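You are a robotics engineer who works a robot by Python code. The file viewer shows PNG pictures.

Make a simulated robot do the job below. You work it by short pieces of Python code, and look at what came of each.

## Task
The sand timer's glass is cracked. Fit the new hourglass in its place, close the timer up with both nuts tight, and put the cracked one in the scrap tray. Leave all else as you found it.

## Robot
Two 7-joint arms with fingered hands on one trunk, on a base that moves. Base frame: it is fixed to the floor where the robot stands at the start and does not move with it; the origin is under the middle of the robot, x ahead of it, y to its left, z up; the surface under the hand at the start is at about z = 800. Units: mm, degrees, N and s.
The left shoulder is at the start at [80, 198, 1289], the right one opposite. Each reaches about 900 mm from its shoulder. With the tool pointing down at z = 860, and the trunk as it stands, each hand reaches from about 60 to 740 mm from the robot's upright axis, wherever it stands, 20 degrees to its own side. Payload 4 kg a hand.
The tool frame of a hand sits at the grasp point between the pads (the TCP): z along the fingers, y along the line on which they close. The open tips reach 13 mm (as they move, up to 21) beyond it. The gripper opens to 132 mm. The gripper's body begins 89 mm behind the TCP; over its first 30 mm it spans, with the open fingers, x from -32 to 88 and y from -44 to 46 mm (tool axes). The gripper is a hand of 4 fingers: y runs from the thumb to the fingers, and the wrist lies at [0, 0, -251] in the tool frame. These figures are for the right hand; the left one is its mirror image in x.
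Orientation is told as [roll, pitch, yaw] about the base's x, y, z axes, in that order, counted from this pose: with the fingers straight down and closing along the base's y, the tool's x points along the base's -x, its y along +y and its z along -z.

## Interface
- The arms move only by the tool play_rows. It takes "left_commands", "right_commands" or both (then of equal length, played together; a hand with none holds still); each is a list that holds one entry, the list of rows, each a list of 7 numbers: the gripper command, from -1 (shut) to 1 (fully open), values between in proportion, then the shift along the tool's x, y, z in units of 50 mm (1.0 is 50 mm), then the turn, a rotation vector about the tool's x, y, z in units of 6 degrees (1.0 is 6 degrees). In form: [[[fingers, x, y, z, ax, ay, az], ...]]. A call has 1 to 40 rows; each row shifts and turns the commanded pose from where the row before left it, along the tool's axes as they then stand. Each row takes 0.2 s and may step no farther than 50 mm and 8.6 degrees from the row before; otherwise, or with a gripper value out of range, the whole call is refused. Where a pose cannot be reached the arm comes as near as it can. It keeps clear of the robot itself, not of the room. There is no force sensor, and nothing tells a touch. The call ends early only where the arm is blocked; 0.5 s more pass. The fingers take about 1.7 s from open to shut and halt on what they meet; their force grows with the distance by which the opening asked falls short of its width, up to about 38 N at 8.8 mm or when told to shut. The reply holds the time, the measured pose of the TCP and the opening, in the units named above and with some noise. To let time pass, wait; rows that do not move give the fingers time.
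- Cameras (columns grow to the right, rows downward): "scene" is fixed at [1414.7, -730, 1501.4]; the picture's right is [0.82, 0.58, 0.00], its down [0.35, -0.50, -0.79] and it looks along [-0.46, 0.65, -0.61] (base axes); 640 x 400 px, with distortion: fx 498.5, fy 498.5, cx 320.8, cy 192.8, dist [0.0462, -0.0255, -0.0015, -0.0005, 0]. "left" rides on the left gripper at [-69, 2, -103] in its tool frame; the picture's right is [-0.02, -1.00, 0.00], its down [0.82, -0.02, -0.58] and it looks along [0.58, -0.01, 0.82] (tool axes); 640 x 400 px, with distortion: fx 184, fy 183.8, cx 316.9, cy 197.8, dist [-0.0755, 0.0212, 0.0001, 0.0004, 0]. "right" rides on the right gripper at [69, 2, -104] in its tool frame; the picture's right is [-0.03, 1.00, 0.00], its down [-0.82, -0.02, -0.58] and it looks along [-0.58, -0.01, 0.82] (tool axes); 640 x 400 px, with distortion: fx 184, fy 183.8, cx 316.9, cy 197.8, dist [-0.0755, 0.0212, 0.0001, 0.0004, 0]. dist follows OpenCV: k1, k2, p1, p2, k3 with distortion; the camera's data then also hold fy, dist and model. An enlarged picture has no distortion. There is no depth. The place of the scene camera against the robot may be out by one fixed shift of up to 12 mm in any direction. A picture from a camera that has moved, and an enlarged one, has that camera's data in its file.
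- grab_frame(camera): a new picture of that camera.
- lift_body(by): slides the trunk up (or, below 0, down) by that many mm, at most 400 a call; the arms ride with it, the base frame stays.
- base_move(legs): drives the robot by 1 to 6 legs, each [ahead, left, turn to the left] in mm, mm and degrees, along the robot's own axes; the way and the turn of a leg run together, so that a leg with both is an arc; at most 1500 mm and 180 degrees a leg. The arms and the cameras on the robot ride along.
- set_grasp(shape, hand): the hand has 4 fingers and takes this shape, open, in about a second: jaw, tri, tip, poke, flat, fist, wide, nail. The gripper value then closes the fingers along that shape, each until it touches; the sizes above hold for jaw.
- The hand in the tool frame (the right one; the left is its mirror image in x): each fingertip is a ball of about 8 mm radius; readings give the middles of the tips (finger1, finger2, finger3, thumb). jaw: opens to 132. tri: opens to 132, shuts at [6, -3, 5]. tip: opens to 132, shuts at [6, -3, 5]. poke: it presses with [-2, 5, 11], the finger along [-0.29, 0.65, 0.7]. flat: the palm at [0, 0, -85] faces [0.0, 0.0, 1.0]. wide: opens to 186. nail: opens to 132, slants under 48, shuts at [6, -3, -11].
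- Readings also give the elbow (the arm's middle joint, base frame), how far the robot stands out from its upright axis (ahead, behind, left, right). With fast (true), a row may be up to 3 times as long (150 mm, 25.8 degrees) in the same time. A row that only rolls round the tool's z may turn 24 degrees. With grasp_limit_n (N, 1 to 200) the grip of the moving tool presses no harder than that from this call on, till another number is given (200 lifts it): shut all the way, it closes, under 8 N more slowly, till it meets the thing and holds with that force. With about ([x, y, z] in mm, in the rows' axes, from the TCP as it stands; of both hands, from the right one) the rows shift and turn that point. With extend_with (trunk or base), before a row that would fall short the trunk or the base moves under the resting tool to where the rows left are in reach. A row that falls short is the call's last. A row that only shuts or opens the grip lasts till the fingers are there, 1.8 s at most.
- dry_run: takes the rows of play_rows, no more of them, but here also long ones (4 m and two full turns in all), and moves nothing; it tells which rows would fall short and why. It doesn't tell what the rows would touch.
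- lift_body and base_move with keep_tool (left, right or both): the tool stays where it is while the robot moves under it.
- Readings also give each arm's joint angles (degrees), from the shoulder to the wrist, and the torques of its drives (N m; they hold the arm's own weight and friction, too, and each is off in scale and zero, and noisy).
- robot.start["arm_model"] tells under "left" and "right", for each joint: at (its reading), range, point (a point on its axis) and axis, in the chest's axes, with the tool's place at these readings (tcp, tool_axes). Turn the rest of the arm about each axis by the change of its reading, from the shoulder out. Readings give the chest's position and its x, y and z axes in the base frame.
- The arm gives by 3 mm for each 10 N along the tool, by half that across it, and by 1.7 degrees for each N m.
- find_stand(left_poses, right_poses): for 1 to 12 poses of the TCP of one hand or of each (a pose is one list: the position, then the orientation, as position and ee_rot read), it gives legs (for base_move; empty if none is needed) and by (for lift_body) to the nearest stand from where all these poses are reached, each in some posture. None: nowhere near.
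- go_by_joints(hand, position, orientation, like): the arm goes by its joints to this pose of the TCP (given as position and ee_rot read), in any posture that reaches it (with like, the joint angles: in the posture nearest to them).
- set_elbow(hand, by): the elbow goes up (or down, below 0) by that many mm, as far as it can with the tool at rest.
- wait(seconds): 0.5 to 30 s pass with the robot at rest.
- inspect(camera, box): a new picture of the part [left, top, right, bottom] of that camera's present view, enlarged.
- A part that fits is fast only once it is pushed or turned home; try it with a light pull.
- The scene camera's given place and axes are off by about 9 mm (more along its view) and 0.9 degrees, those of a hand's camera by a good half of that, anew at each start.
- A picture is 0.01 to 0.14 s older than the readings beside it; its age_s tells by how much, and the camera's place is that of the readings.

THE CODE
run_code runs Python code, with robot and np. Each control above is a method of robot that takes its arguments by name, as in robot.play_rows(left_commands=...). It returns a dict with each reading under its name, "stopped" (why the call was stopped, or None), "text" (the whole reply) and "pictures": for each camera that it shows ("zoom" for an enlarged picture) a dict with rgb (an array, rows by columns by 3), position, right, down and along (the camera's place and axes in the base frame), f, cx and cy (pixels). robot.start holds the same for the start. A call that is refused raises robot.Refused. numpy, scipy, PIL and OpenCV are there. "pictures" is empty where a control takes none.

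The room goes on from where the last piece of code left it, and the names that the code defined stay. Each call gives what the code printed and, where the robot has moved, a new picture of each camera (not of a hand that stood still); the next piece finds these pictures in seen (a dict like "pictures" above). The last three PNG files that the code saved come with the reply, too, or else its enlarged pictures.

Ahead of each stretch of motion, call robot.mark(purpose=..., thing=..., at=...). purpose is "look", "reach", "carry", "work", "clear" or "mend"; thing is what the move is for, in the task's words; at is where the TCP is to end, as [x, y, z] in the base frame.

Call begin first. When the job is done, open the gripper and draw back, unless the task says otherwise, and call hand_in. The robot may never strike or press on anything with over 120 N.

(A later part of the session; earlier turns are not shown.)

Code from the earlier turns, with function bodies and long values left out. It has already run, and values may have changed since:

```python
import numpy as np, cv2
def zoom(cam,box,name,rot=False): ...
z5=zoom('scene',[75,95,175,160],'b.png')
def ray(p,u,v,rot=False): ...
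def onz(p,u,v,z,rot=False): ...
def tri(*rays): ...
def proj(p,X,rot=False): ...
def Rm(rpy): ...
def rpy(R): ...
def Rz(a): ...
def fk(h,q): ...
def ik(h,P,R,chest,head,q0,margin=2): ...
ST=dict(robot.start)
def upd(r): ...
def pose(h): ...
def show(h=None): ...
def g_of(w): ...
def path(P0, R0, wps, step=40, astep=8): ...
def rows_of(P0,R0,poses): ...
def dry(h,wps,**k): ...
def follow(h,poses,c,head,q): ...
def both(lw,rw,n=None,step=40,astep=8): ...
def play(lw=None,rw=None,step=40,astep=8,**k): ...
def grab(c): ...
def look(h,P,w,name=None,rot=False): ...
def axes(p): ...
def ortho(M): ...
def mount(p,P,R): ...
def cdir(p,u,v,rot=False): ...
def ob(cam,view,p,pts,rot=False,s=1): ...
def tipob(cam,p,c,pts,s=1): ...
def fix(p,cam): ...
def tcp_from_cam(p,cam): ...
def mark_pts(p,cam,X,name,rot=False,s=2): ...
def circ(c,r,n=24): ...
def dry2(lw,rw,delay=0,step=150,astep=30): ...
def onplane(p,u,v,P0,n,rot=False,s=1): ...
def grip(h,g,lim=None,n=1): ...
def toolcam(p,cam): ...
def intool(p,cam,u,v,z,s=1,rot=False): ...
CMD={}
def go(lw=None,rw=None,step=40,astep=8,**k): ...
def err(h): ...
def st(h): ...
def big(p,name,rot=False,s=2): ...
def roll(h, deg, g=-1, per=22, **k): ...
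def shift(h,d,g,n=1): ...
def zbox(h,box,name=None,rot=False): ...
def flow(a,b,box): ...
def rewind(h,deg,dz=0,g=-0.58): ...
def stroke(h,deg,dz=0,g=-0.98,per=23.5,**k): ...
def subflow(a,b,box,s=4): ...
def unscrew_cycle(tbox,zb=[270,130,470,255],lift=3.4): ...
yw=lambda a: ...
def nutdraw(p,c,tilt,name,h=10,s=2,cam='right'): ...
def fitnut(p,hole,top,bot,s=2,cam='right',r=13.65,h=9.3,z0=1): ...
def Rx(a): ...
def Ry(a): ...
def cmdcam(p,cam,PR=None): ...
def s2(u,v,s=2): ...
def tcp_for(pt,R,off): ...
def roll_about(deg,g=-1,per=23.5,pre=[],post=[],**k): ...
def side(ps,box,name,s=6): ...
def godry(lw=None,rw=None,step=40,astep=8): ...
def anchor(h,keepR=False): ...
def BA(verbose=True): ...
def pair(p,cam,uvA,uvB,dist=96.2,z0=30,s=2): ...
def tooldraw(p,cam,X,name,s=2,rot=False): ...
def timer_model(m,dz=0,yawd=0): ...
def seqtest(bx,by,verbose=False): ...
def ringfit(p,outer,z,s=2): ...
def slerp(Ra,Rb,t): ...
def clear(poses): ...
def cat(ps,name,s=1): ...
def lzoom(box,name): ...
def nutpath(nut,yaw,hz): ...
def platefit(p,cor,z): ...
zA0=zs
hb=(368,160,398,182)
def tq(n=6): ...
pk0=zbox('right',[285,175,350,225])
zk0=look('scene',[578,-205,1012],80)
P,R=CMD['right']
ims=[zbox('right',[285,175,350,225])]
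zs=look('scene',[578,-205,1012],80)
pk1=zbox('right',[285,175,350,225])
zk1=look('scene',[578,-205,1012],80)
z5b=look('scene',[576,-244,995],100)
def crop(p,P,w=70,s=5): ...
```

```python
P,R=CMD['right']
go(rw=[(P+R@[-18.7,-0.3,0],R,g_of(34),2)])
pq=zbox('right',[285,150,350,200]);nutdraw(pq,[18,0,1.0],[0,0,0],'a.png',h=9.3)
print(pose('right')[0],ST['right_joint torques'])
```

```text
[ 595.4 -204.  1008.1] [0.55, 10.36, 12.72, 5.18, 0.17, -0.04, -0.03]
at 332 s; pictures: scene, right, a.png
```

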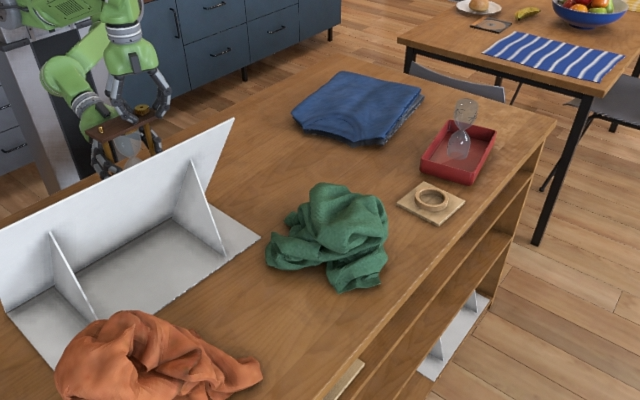

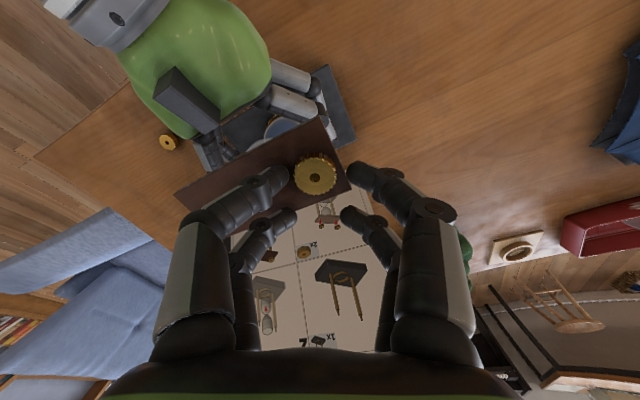

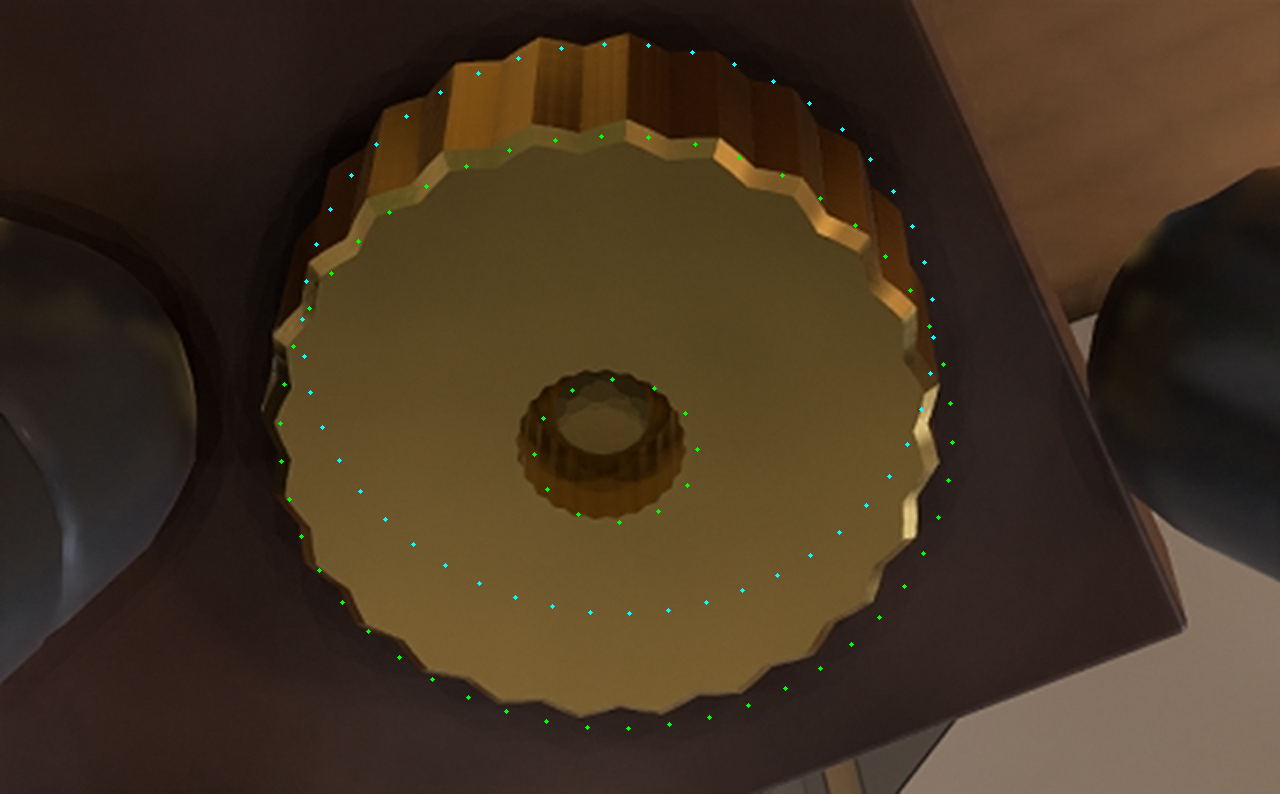

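```python
P,R=CMD['right']
go(rw=[(P+R@[0.3,-0.5,0.3],R,g_of(30),1)])
grip('right',-1,34,n=6)
print(pose('right')[0],ST['right_fingertips'],ST['right_joint torques'])
ims=[zbox('right',[285,150,350,200])]
for i in range(3):
    roll_about(-6,per=8)
    print(pose('right')[0],ST['right_ee_rot'],round(rpy(CMD['right'][1])[2],1),ST['right_fingertips'],ST['right_joint torques'],ST['left_joint torques'])
    ims.append(zbox('right',[285,150,350,200]))
    ft=np.array(ST['right_fingertips'])
    if ft[0,1]-ft[3,1]<28: break
cat(ims[:2],'a.png',1.2)
if len(ims)>2:cat(ims[2:],'b.png',1.2)
zs=look('scene',[578,-205,1012],80);big(zs,'c.png');print(subflow(zA0,zs,(40,330,100,390)))
```

```text
[ 593.8 -205.  1005.9] [[18.3, 22.2, 5.6], [-18.0, 4.5, 4.5], [-17.9, -4.6, 4.2], [18.0, -17.6, 3.8]] [0.8, 11.16, 12.49, 5.68, -0.11, -0.19, 0.08]
[ 591.8 -204.8 1006. ] [0.5, 0.5, -31.0] -32.0 [[18.3, 22.2, 5.6], [-18.0, 4.5, 4.5], [-17.9, -4.6, 4.2], [16.5, -16.9, 4.3]] [2.37, 11.73, 13.15, 5.24, -0.94, -0.58, 0.39] [-1.27, 11.65, 10.84, 7.87, -0.71, -0.17, 0.23]
[ 590.7 -205.5 1006.7] [0.5, 0.4, -36.6] -38.0 [[18.3, 22.2, 5.6], [-18.0, 4.5, 4.5], [-17.9, -4.6, 4.2], [16.5, -16.9, 4.3]] [3.3, 12.58, 12.14, 5.45, -1.91, -1.31, 0.53] [-1.19, 11.33, 9.76, 7.31, -0.38, -0.12, 0.22]
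[ 587.8 -204.  1006.1] [0.1, 0.3, -43.6] -44.0 [[17.3, 16.4, 2.2], [-18.0, 4.5, 4.5], [-17.9, -4.6, 4.2], [19.5, -12.3, 2.2]] [5.72, 12.98, 13.67, 5.72, -2.97, -2.88, -0.06] [-1.96, 8.58, 8.59, 6.81, -0.14, -0.72, 0.41]
(6.25, 3.0, 0.96)
at 338 s; pictures: scene, right, a.png, b.png, c.png
```

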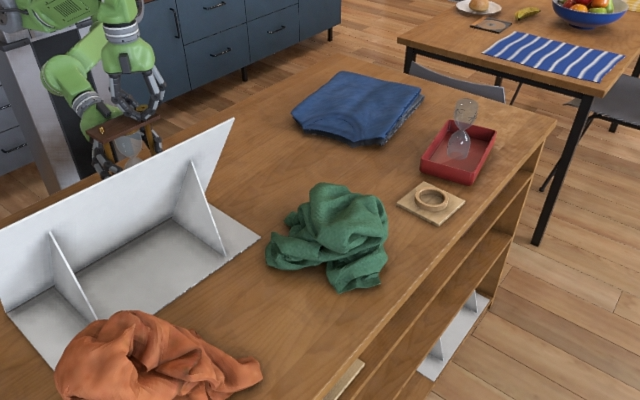

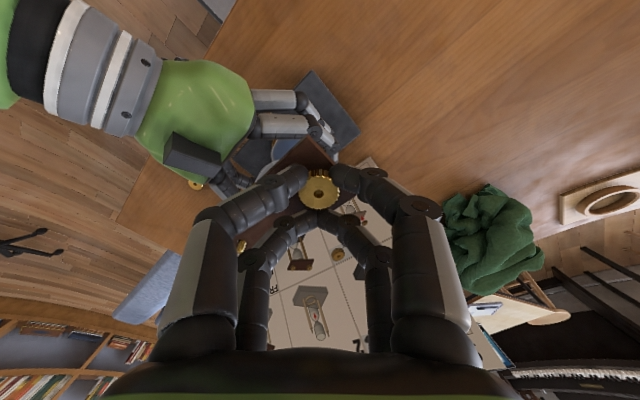

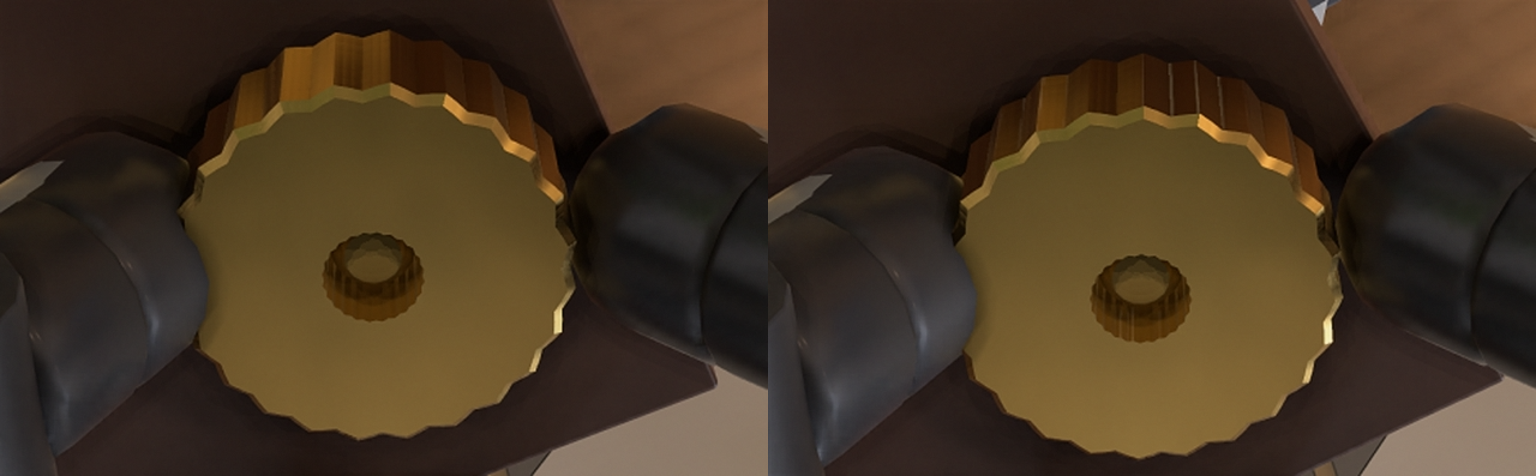

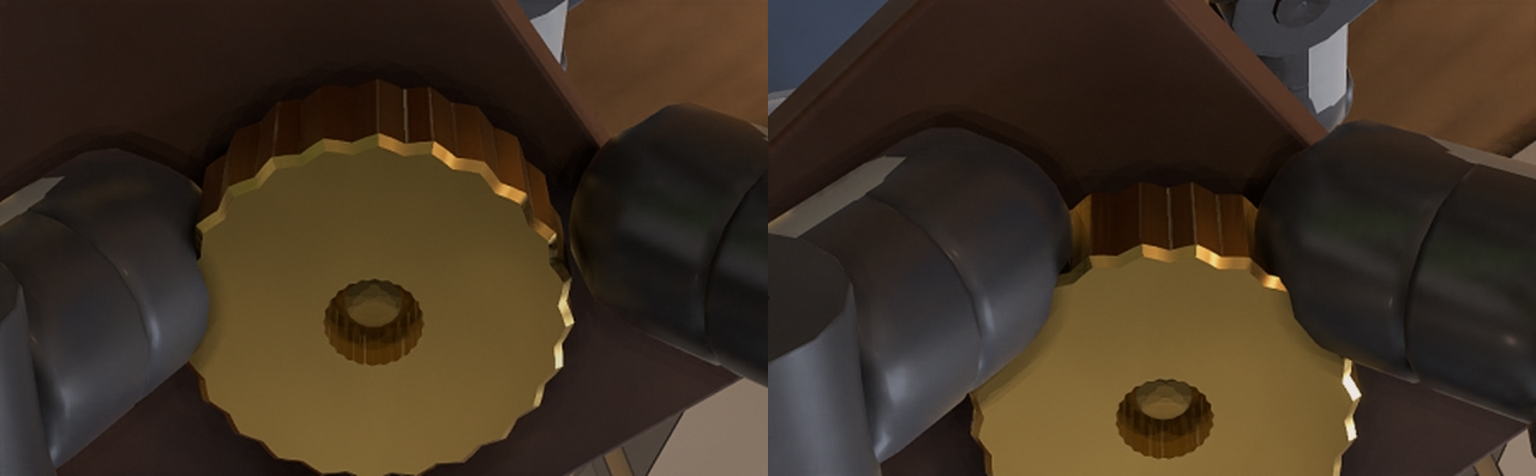

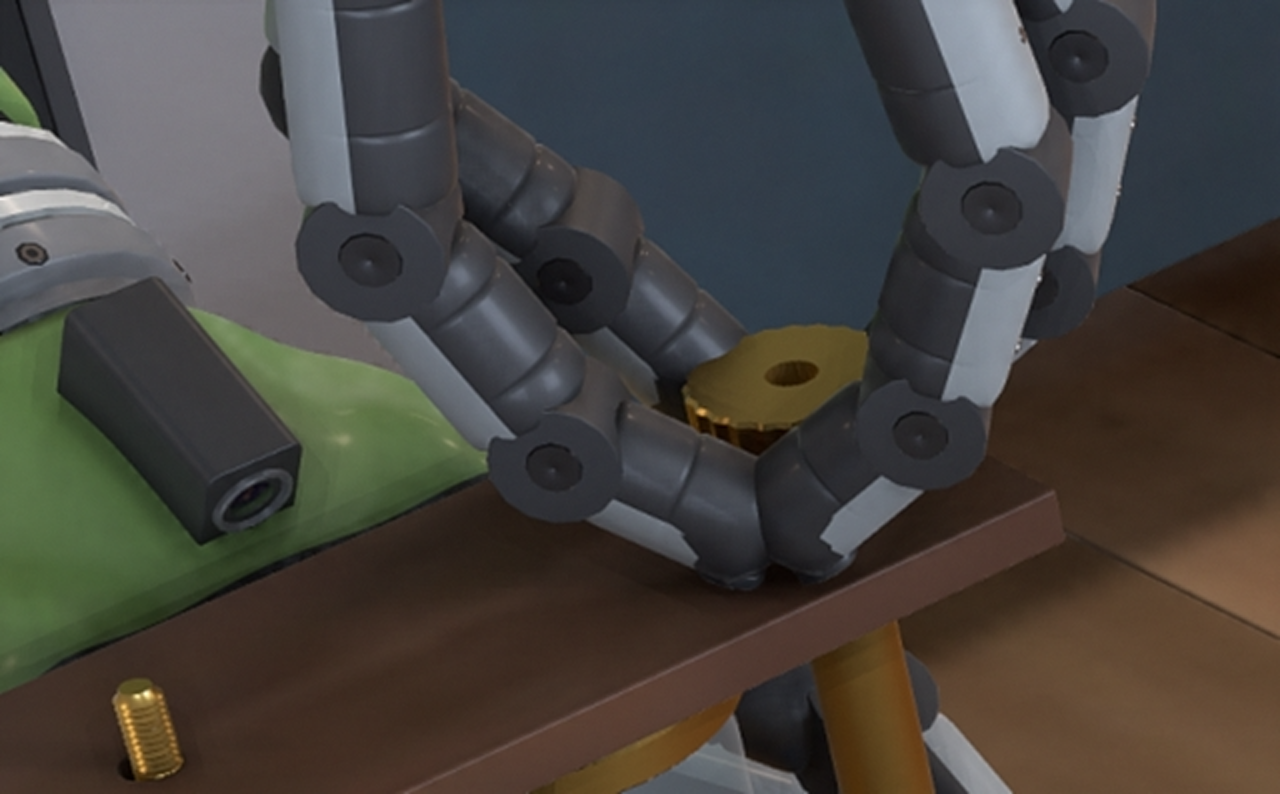

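```python
robot.mark(purpose='clear',thing='first nut',at=[590,-207,1030])
grip('right',g_of(40),n=1)
print(pose('right')[0],CMD['right'][0],ST['right_ee_rot'],ST['right_joint torques'],ST['left_joint torques'],pose('left')[0])
pq2=zbox('right',[285,150,350,200]);nutdraw(pq2,[18,0,1.0],[0,0,0],'a.png',h=9.3)
zk2=look('scene',[578,-205,1012],80);print(subflow(zA0,zk2,hb),subflow(zA0,zk2,(40,330,100,390)))
cat([crop(z5,[578.6,-195.8,1003]),crop(zk2,[578.6,-195.8,1003])],'b.png')
big(zk2,'c.png')
```

```text
[ 590.1 -208.5 1006.6] [ 589.62 -209.62 1007.6 ] [-0.1, -0.1, -44.0] [1.09, 9.43, 11.38, 4.56, 0.08, 0.06, -0.03] [-1.47, 11.57, 9.87, 7.12, -0.46, -0.07, 0.38] [ 585.7 -244.4  898.5]
(3.5, 15.5, 0.98) (-3.25, 0.0, 0.97)
at 340 s; pictures: scene, right, a.png, b.png, c.png
```

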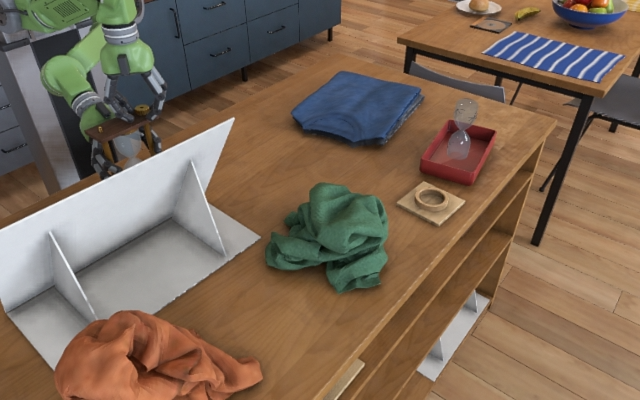

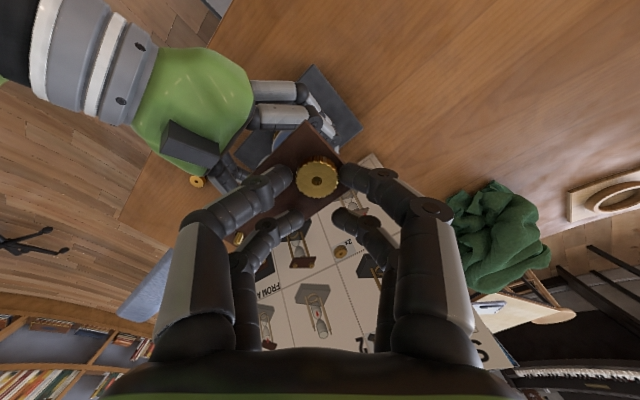

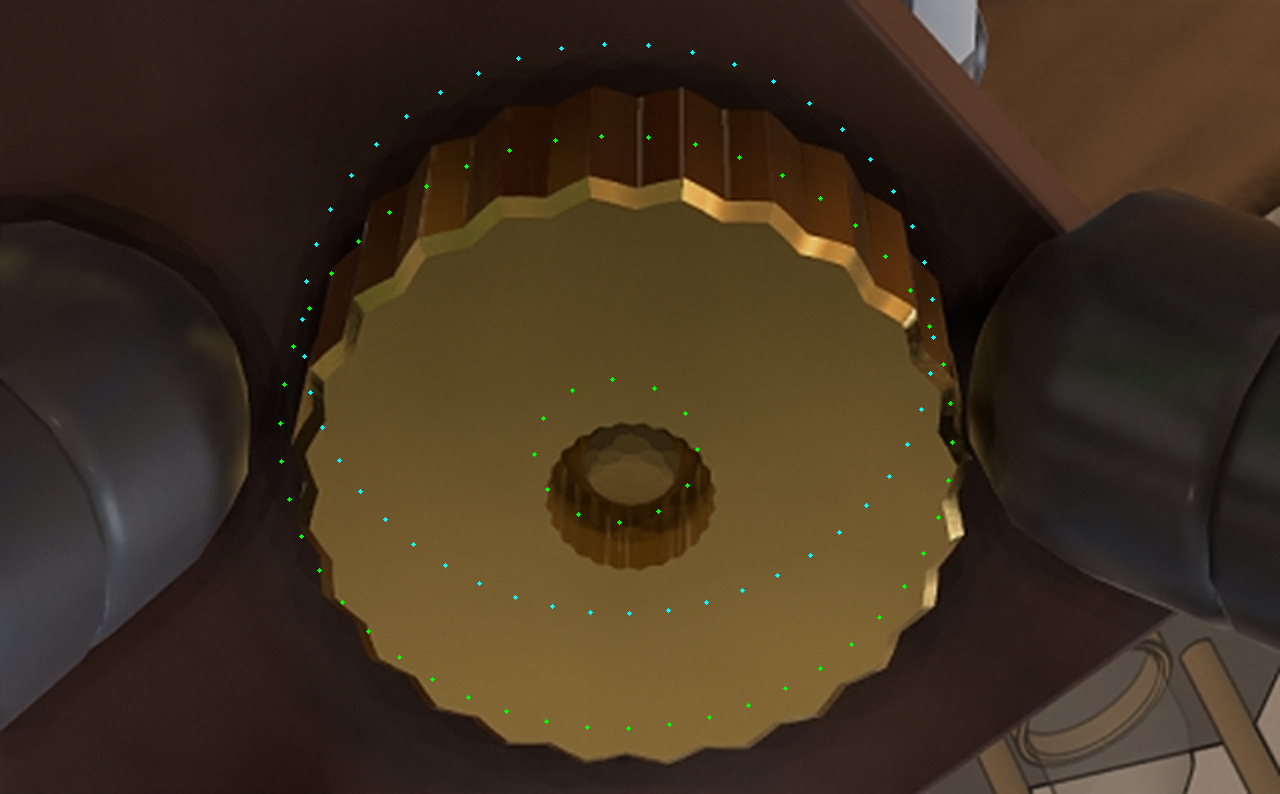

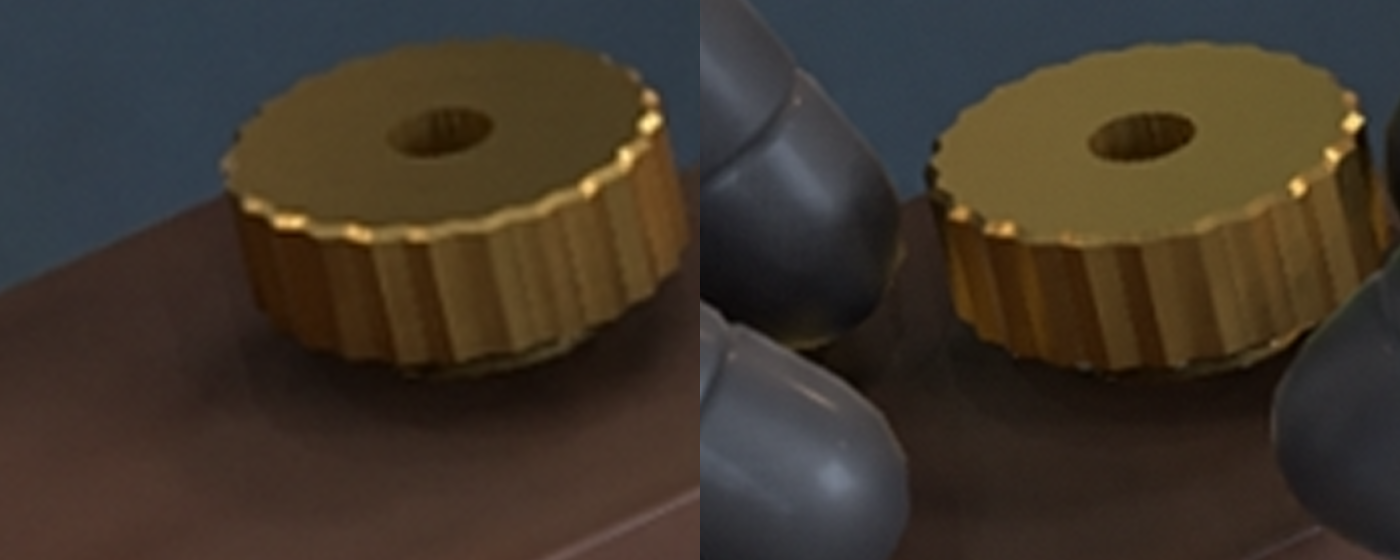

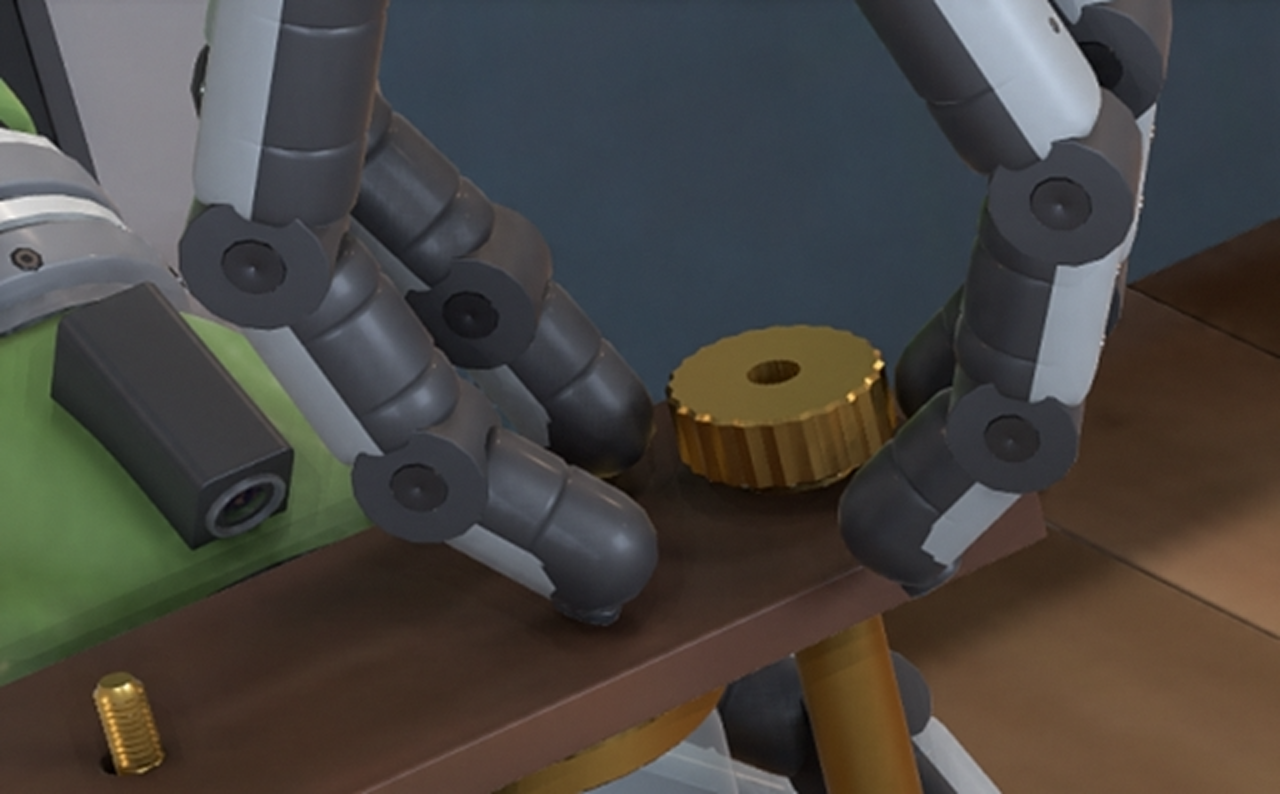

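```python
P,R=CMD['right']
T,Rn=nutpath((488.5,-441.5),72,848)
WR=[(P+[0,0,28],yw(-40),g_of(40),2),((555,-320,1040),yw(-8),g_of(38)),((520,-400,1010),yw(16),g_of(38)),(T+[4,2,70],yw(52),g_of(38)),(T,Rn,g_of(38))]
ok=godry(rw=WR+[(T-[0,0,33],Rn,g_of(38))])
if ok:
    robot.mark(purpose='reach',thing='second nut',at=[float(T[0]),float(T[1]),815])
    go(rw=WR)
    print(pose('left')[0],pose('right')[0],ST['right_ee_rot'],ST['right_opening'],ST['right_joint angles'],ST['chest position'])
    pn=zbox('right',[250,90,390,220]);nutdraw(pn,[18,0,34.5],[0,0,0],'a.png',h=9.3)
    zk3=look('scene',[578,-205,1012],80);big(zk3,'b.png');print(subflow(zA0,zk3,hb),subflow(zA0,zk3,(40,330,100,390)))
```

```text
18 ok
[ 585.7 -244.4  898.5] [ 496.  -425.3  847.7] [0.2, 0.2, 71.8] 36.7 [28.0, -26.8, 65.7, 52.1, 143.8, 110.8, -46.1] [97.4, -54.8, 1388.3]
(3.5, 15.5, 0.99) (-3.0, -0.25, 0.72)
at 344 s; pictures: scene, right, a.png, b.png
```

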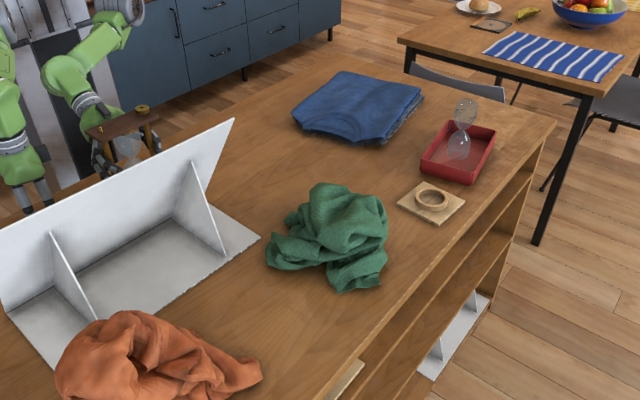

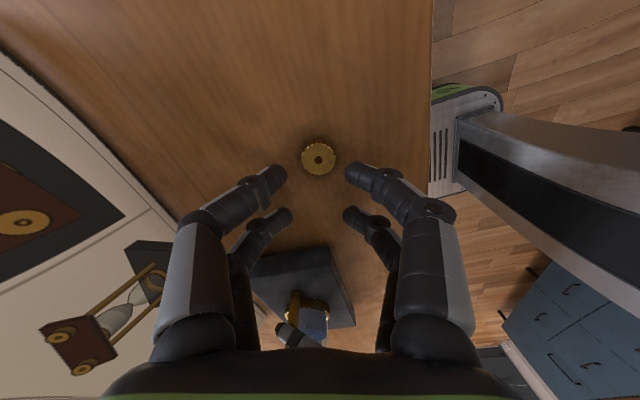

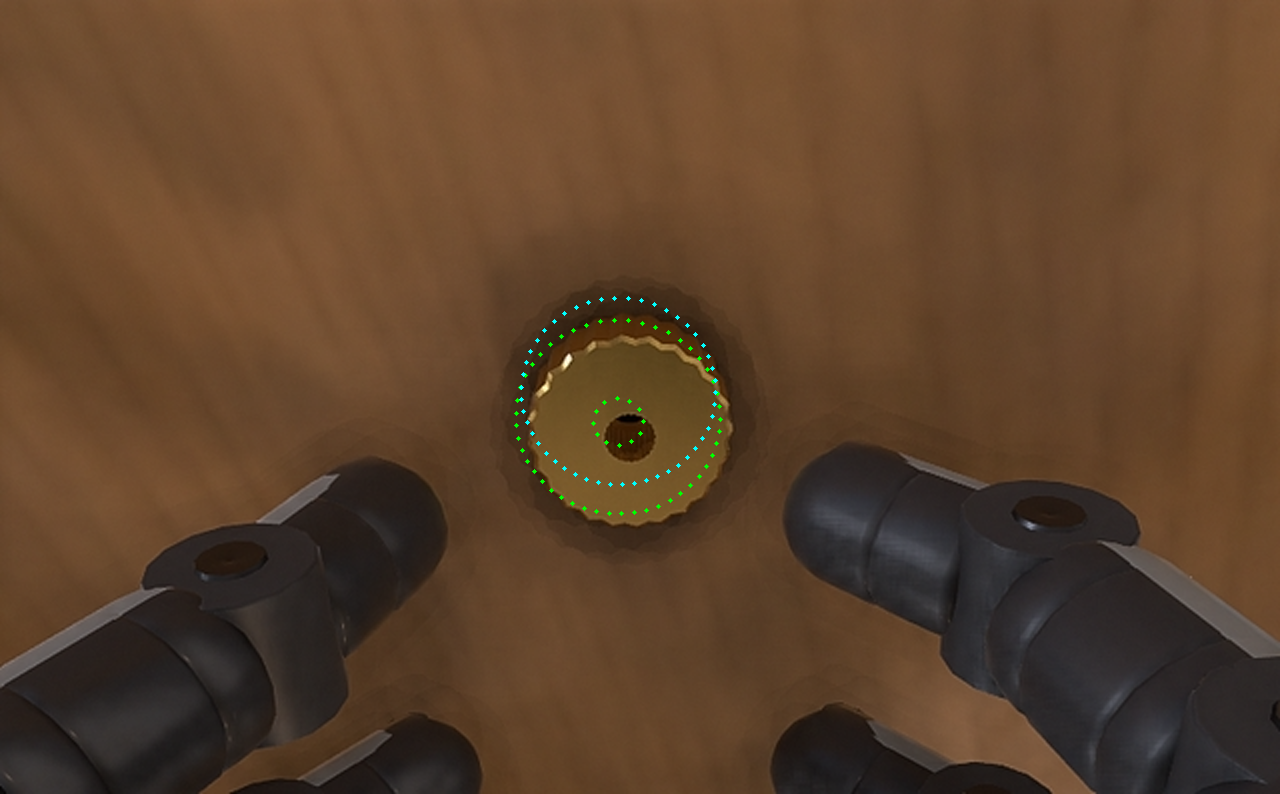

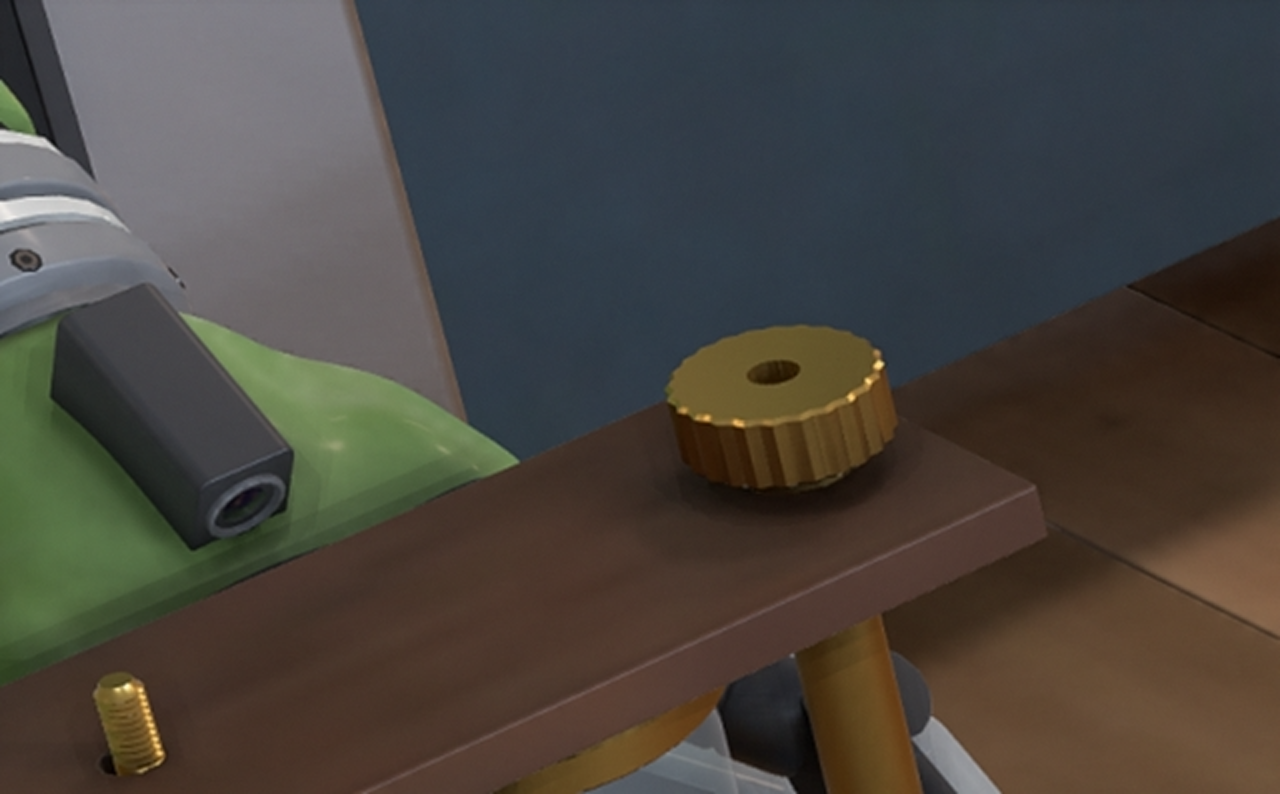

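```python
x,e=fitnut(pn,(630,437),[(529,432),(732,428),(630,525),(630,336),(557,364),(704,362),(704,498),(558,499)],[(630,314),(568,336),(695,335)],z0=35);print(x,e)
P,R=CMD['right']
d=np.array([x[0]-18,x[1],0])
go(rw=[(P+R@(d+[0,0,20]),R,g_of(38),2),(P+R@(d+[0,0,32.8]),R,g_of(38),3)])
print(pose('right')[0],ST['right_ee_rot'],ST['right_opening'],ST['right_joint torques'])
pn=zbox('right',[265,140,375,215]);nutdraw(pn,[18,0,1.7],[0,0,0],'a.png',h=9.3)
```

```text
[15.84  1.62 34.57 -0.73 -0.13] 0.310690090335644
[ 494.6 -421.6  814.3] [0.2, 0.1, 71.8] 36.7 [0.57, 7.24, 10.12, 4.82, 0.07, -0.09, -0.09]
at 345 s; pictures: scene, right, a.png
```

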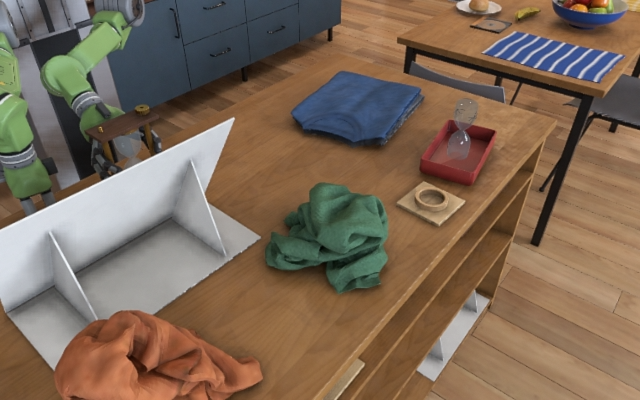

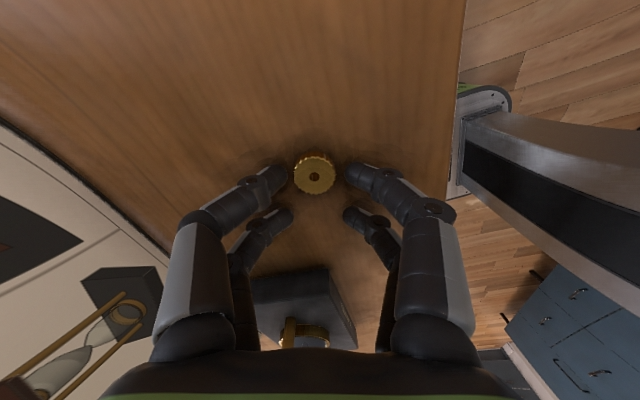

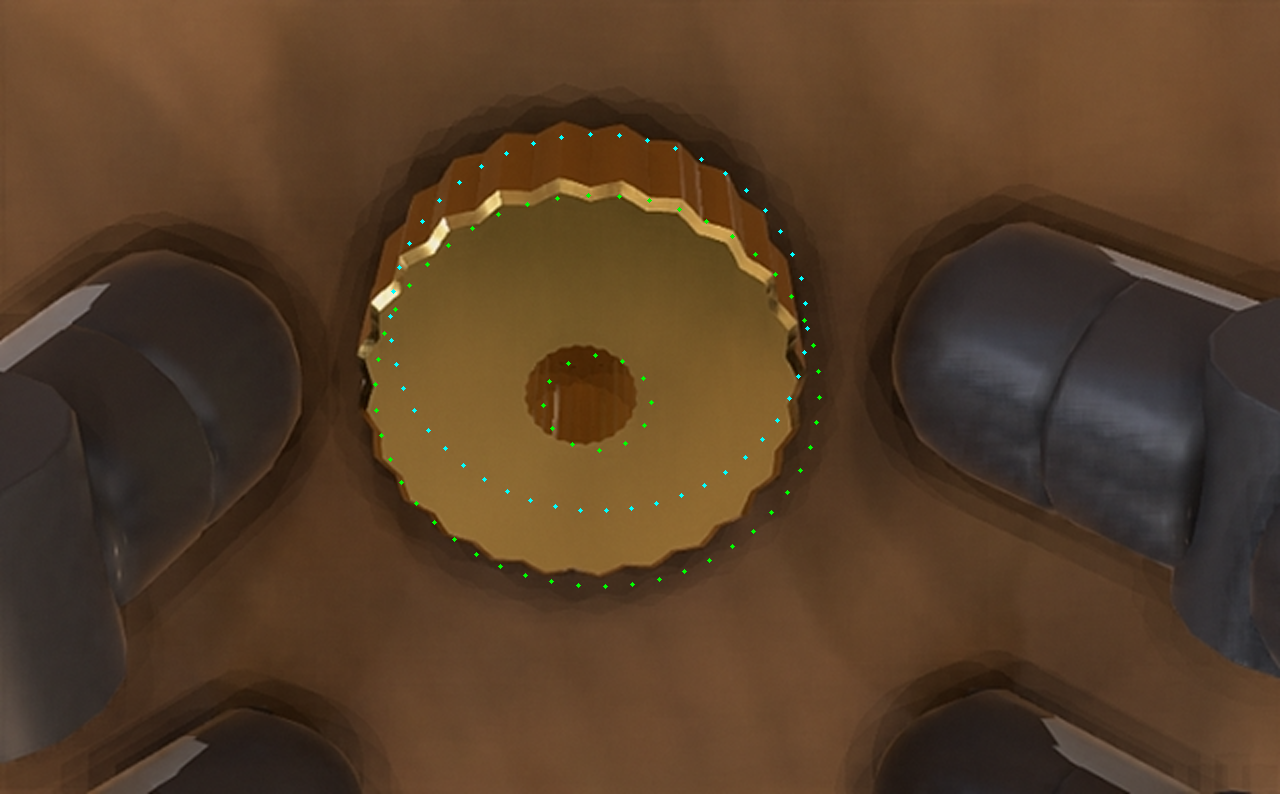

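```python
P,R=CMD['right']
go(rw=[(P+R@[0.6,-0.7,-0.2],R,g_of(34),1)])
grip('right',-1,16,n=5)
print(ST['right_opening'],ST['right_fingertips'])
robot.mark(purpose='carry',thing='second nut',at=[555,-292,1012])
shift('right',[0,0,10],-1,2)
print(pose('right')[0],ST['right_opening'],ST['right_fingertips'],ST['right_joint torques'])
pn=zbox('right',[265,140,375,215]);nutdraw(pn,[18,0,1.5],[0,0,0],'a.png',h=9.3)
```

```text
16.9 [[17.5, 18.7, 4.7], [-18.4, 6.9, 4.7], [-18.5, -4.3, 5.5], [18.1, -21.0, 4.5]]
[ 494.5 -422.6  825. ] 15.6 [[18.3, 16.2, 4.8], [-17.9, 5.7, 4.9], [-17.4, -4.1, 4.3], [18.3, -19.5, 5.0]] [0.22, 8.32, 11.46, 5.29, 0.03, 0.1, -0.06]
at 349 s; pictures: scene, right, a.png
```

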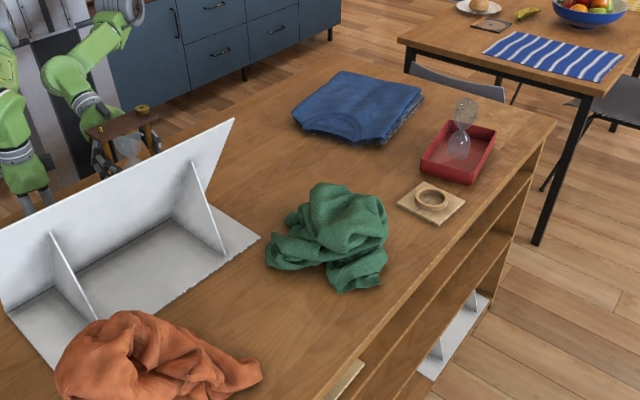

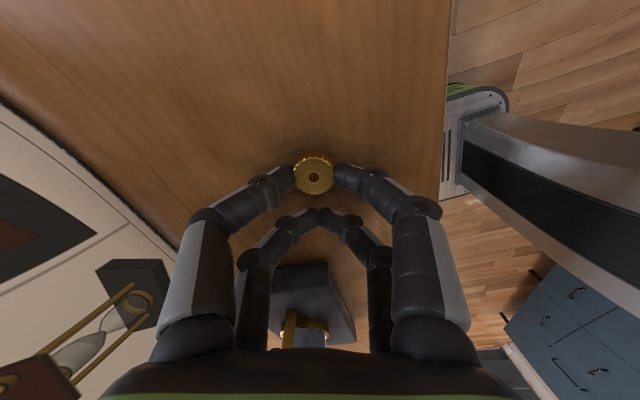

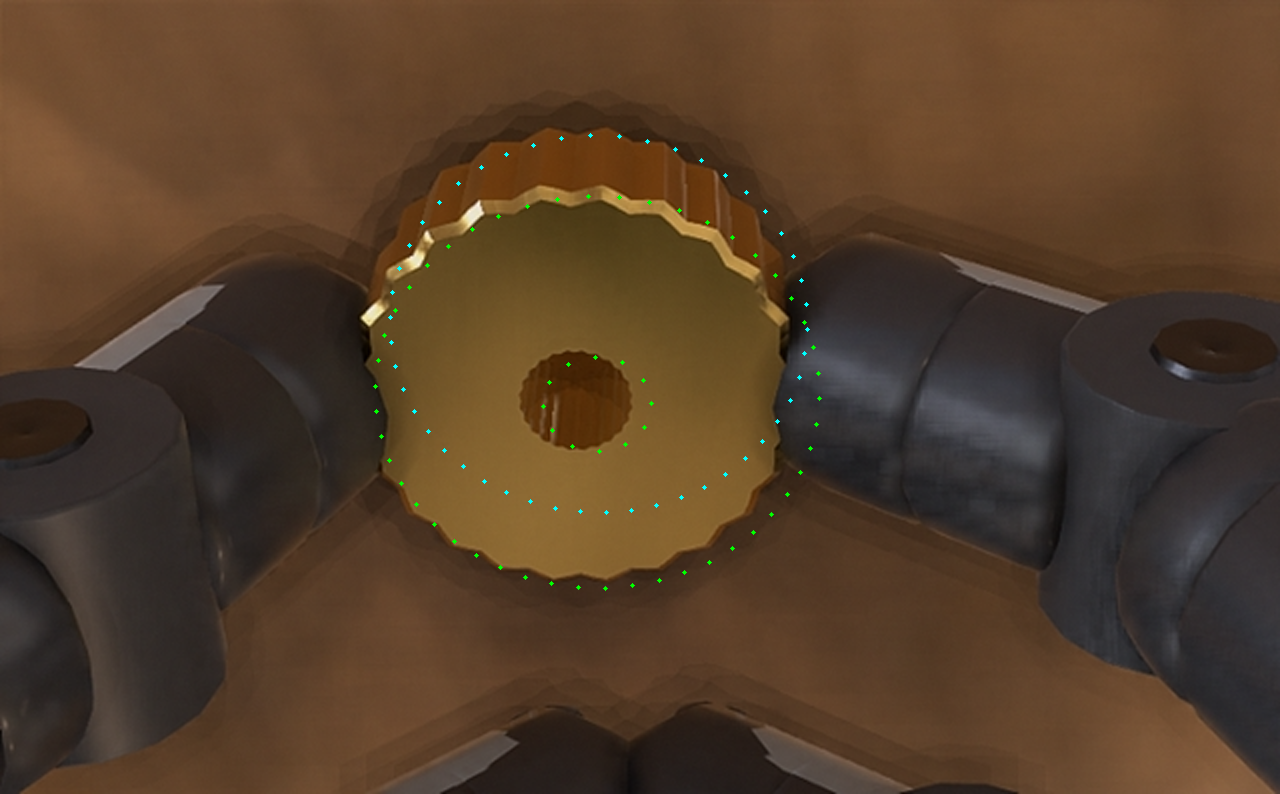

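```python
P,R=CMD['right'];Rn=yw(180)
T=tcp_for([571.8,-292.5,1027],Rn,[18.3,-1.4,0])
WR=[(P+[1,0,35],yw(80),-1,2),((510,-420,950),yw(112),-1),((532,-385,1022),yw(144),-1),(T+[-3,-25,9],yw(174),-1),(T,Rn,-1,2)]
if godry(rw=WR,step=35):
    go(rw=WR,step=35,grasp_limit_n=13)
print(pose('right')[0],ST['right_ee_rot'],ST['right_opening'],ST['right_fingertips'],ST['right_joint angles'],ST['chest position'],pose('left')[0])
pn=zbox('right',[265,120,375,215]);nutdraw(pn,[18.3,-1.4,1.4],[0,0,0],'a.png',h=9.3)
pw=zbox('right',[150,100,360,215]);big(pw,'c.png')
zs=look('scene',[574,-280,1005],80);big(zs,'b.png')
```

```text
16 ok
[ 554.6 -292.5 1025.2] [-0.1, -0.1, -179.9] 15.2 [[17.3, 17.8, 4.7], [-17.9, 5.7, 4.9], [-17.9, -3.8, 5.5], [18.3, -19.5, 5.0]] [5.9, -28.8, 92.0, 48.8, 121.0, 146.6, -155.2] [96.5, -53.5, 1387.8] [ 585.7 -244.4  898.6]
at 353 s; pictures: scene, right, a.png, c.png, b.png
```

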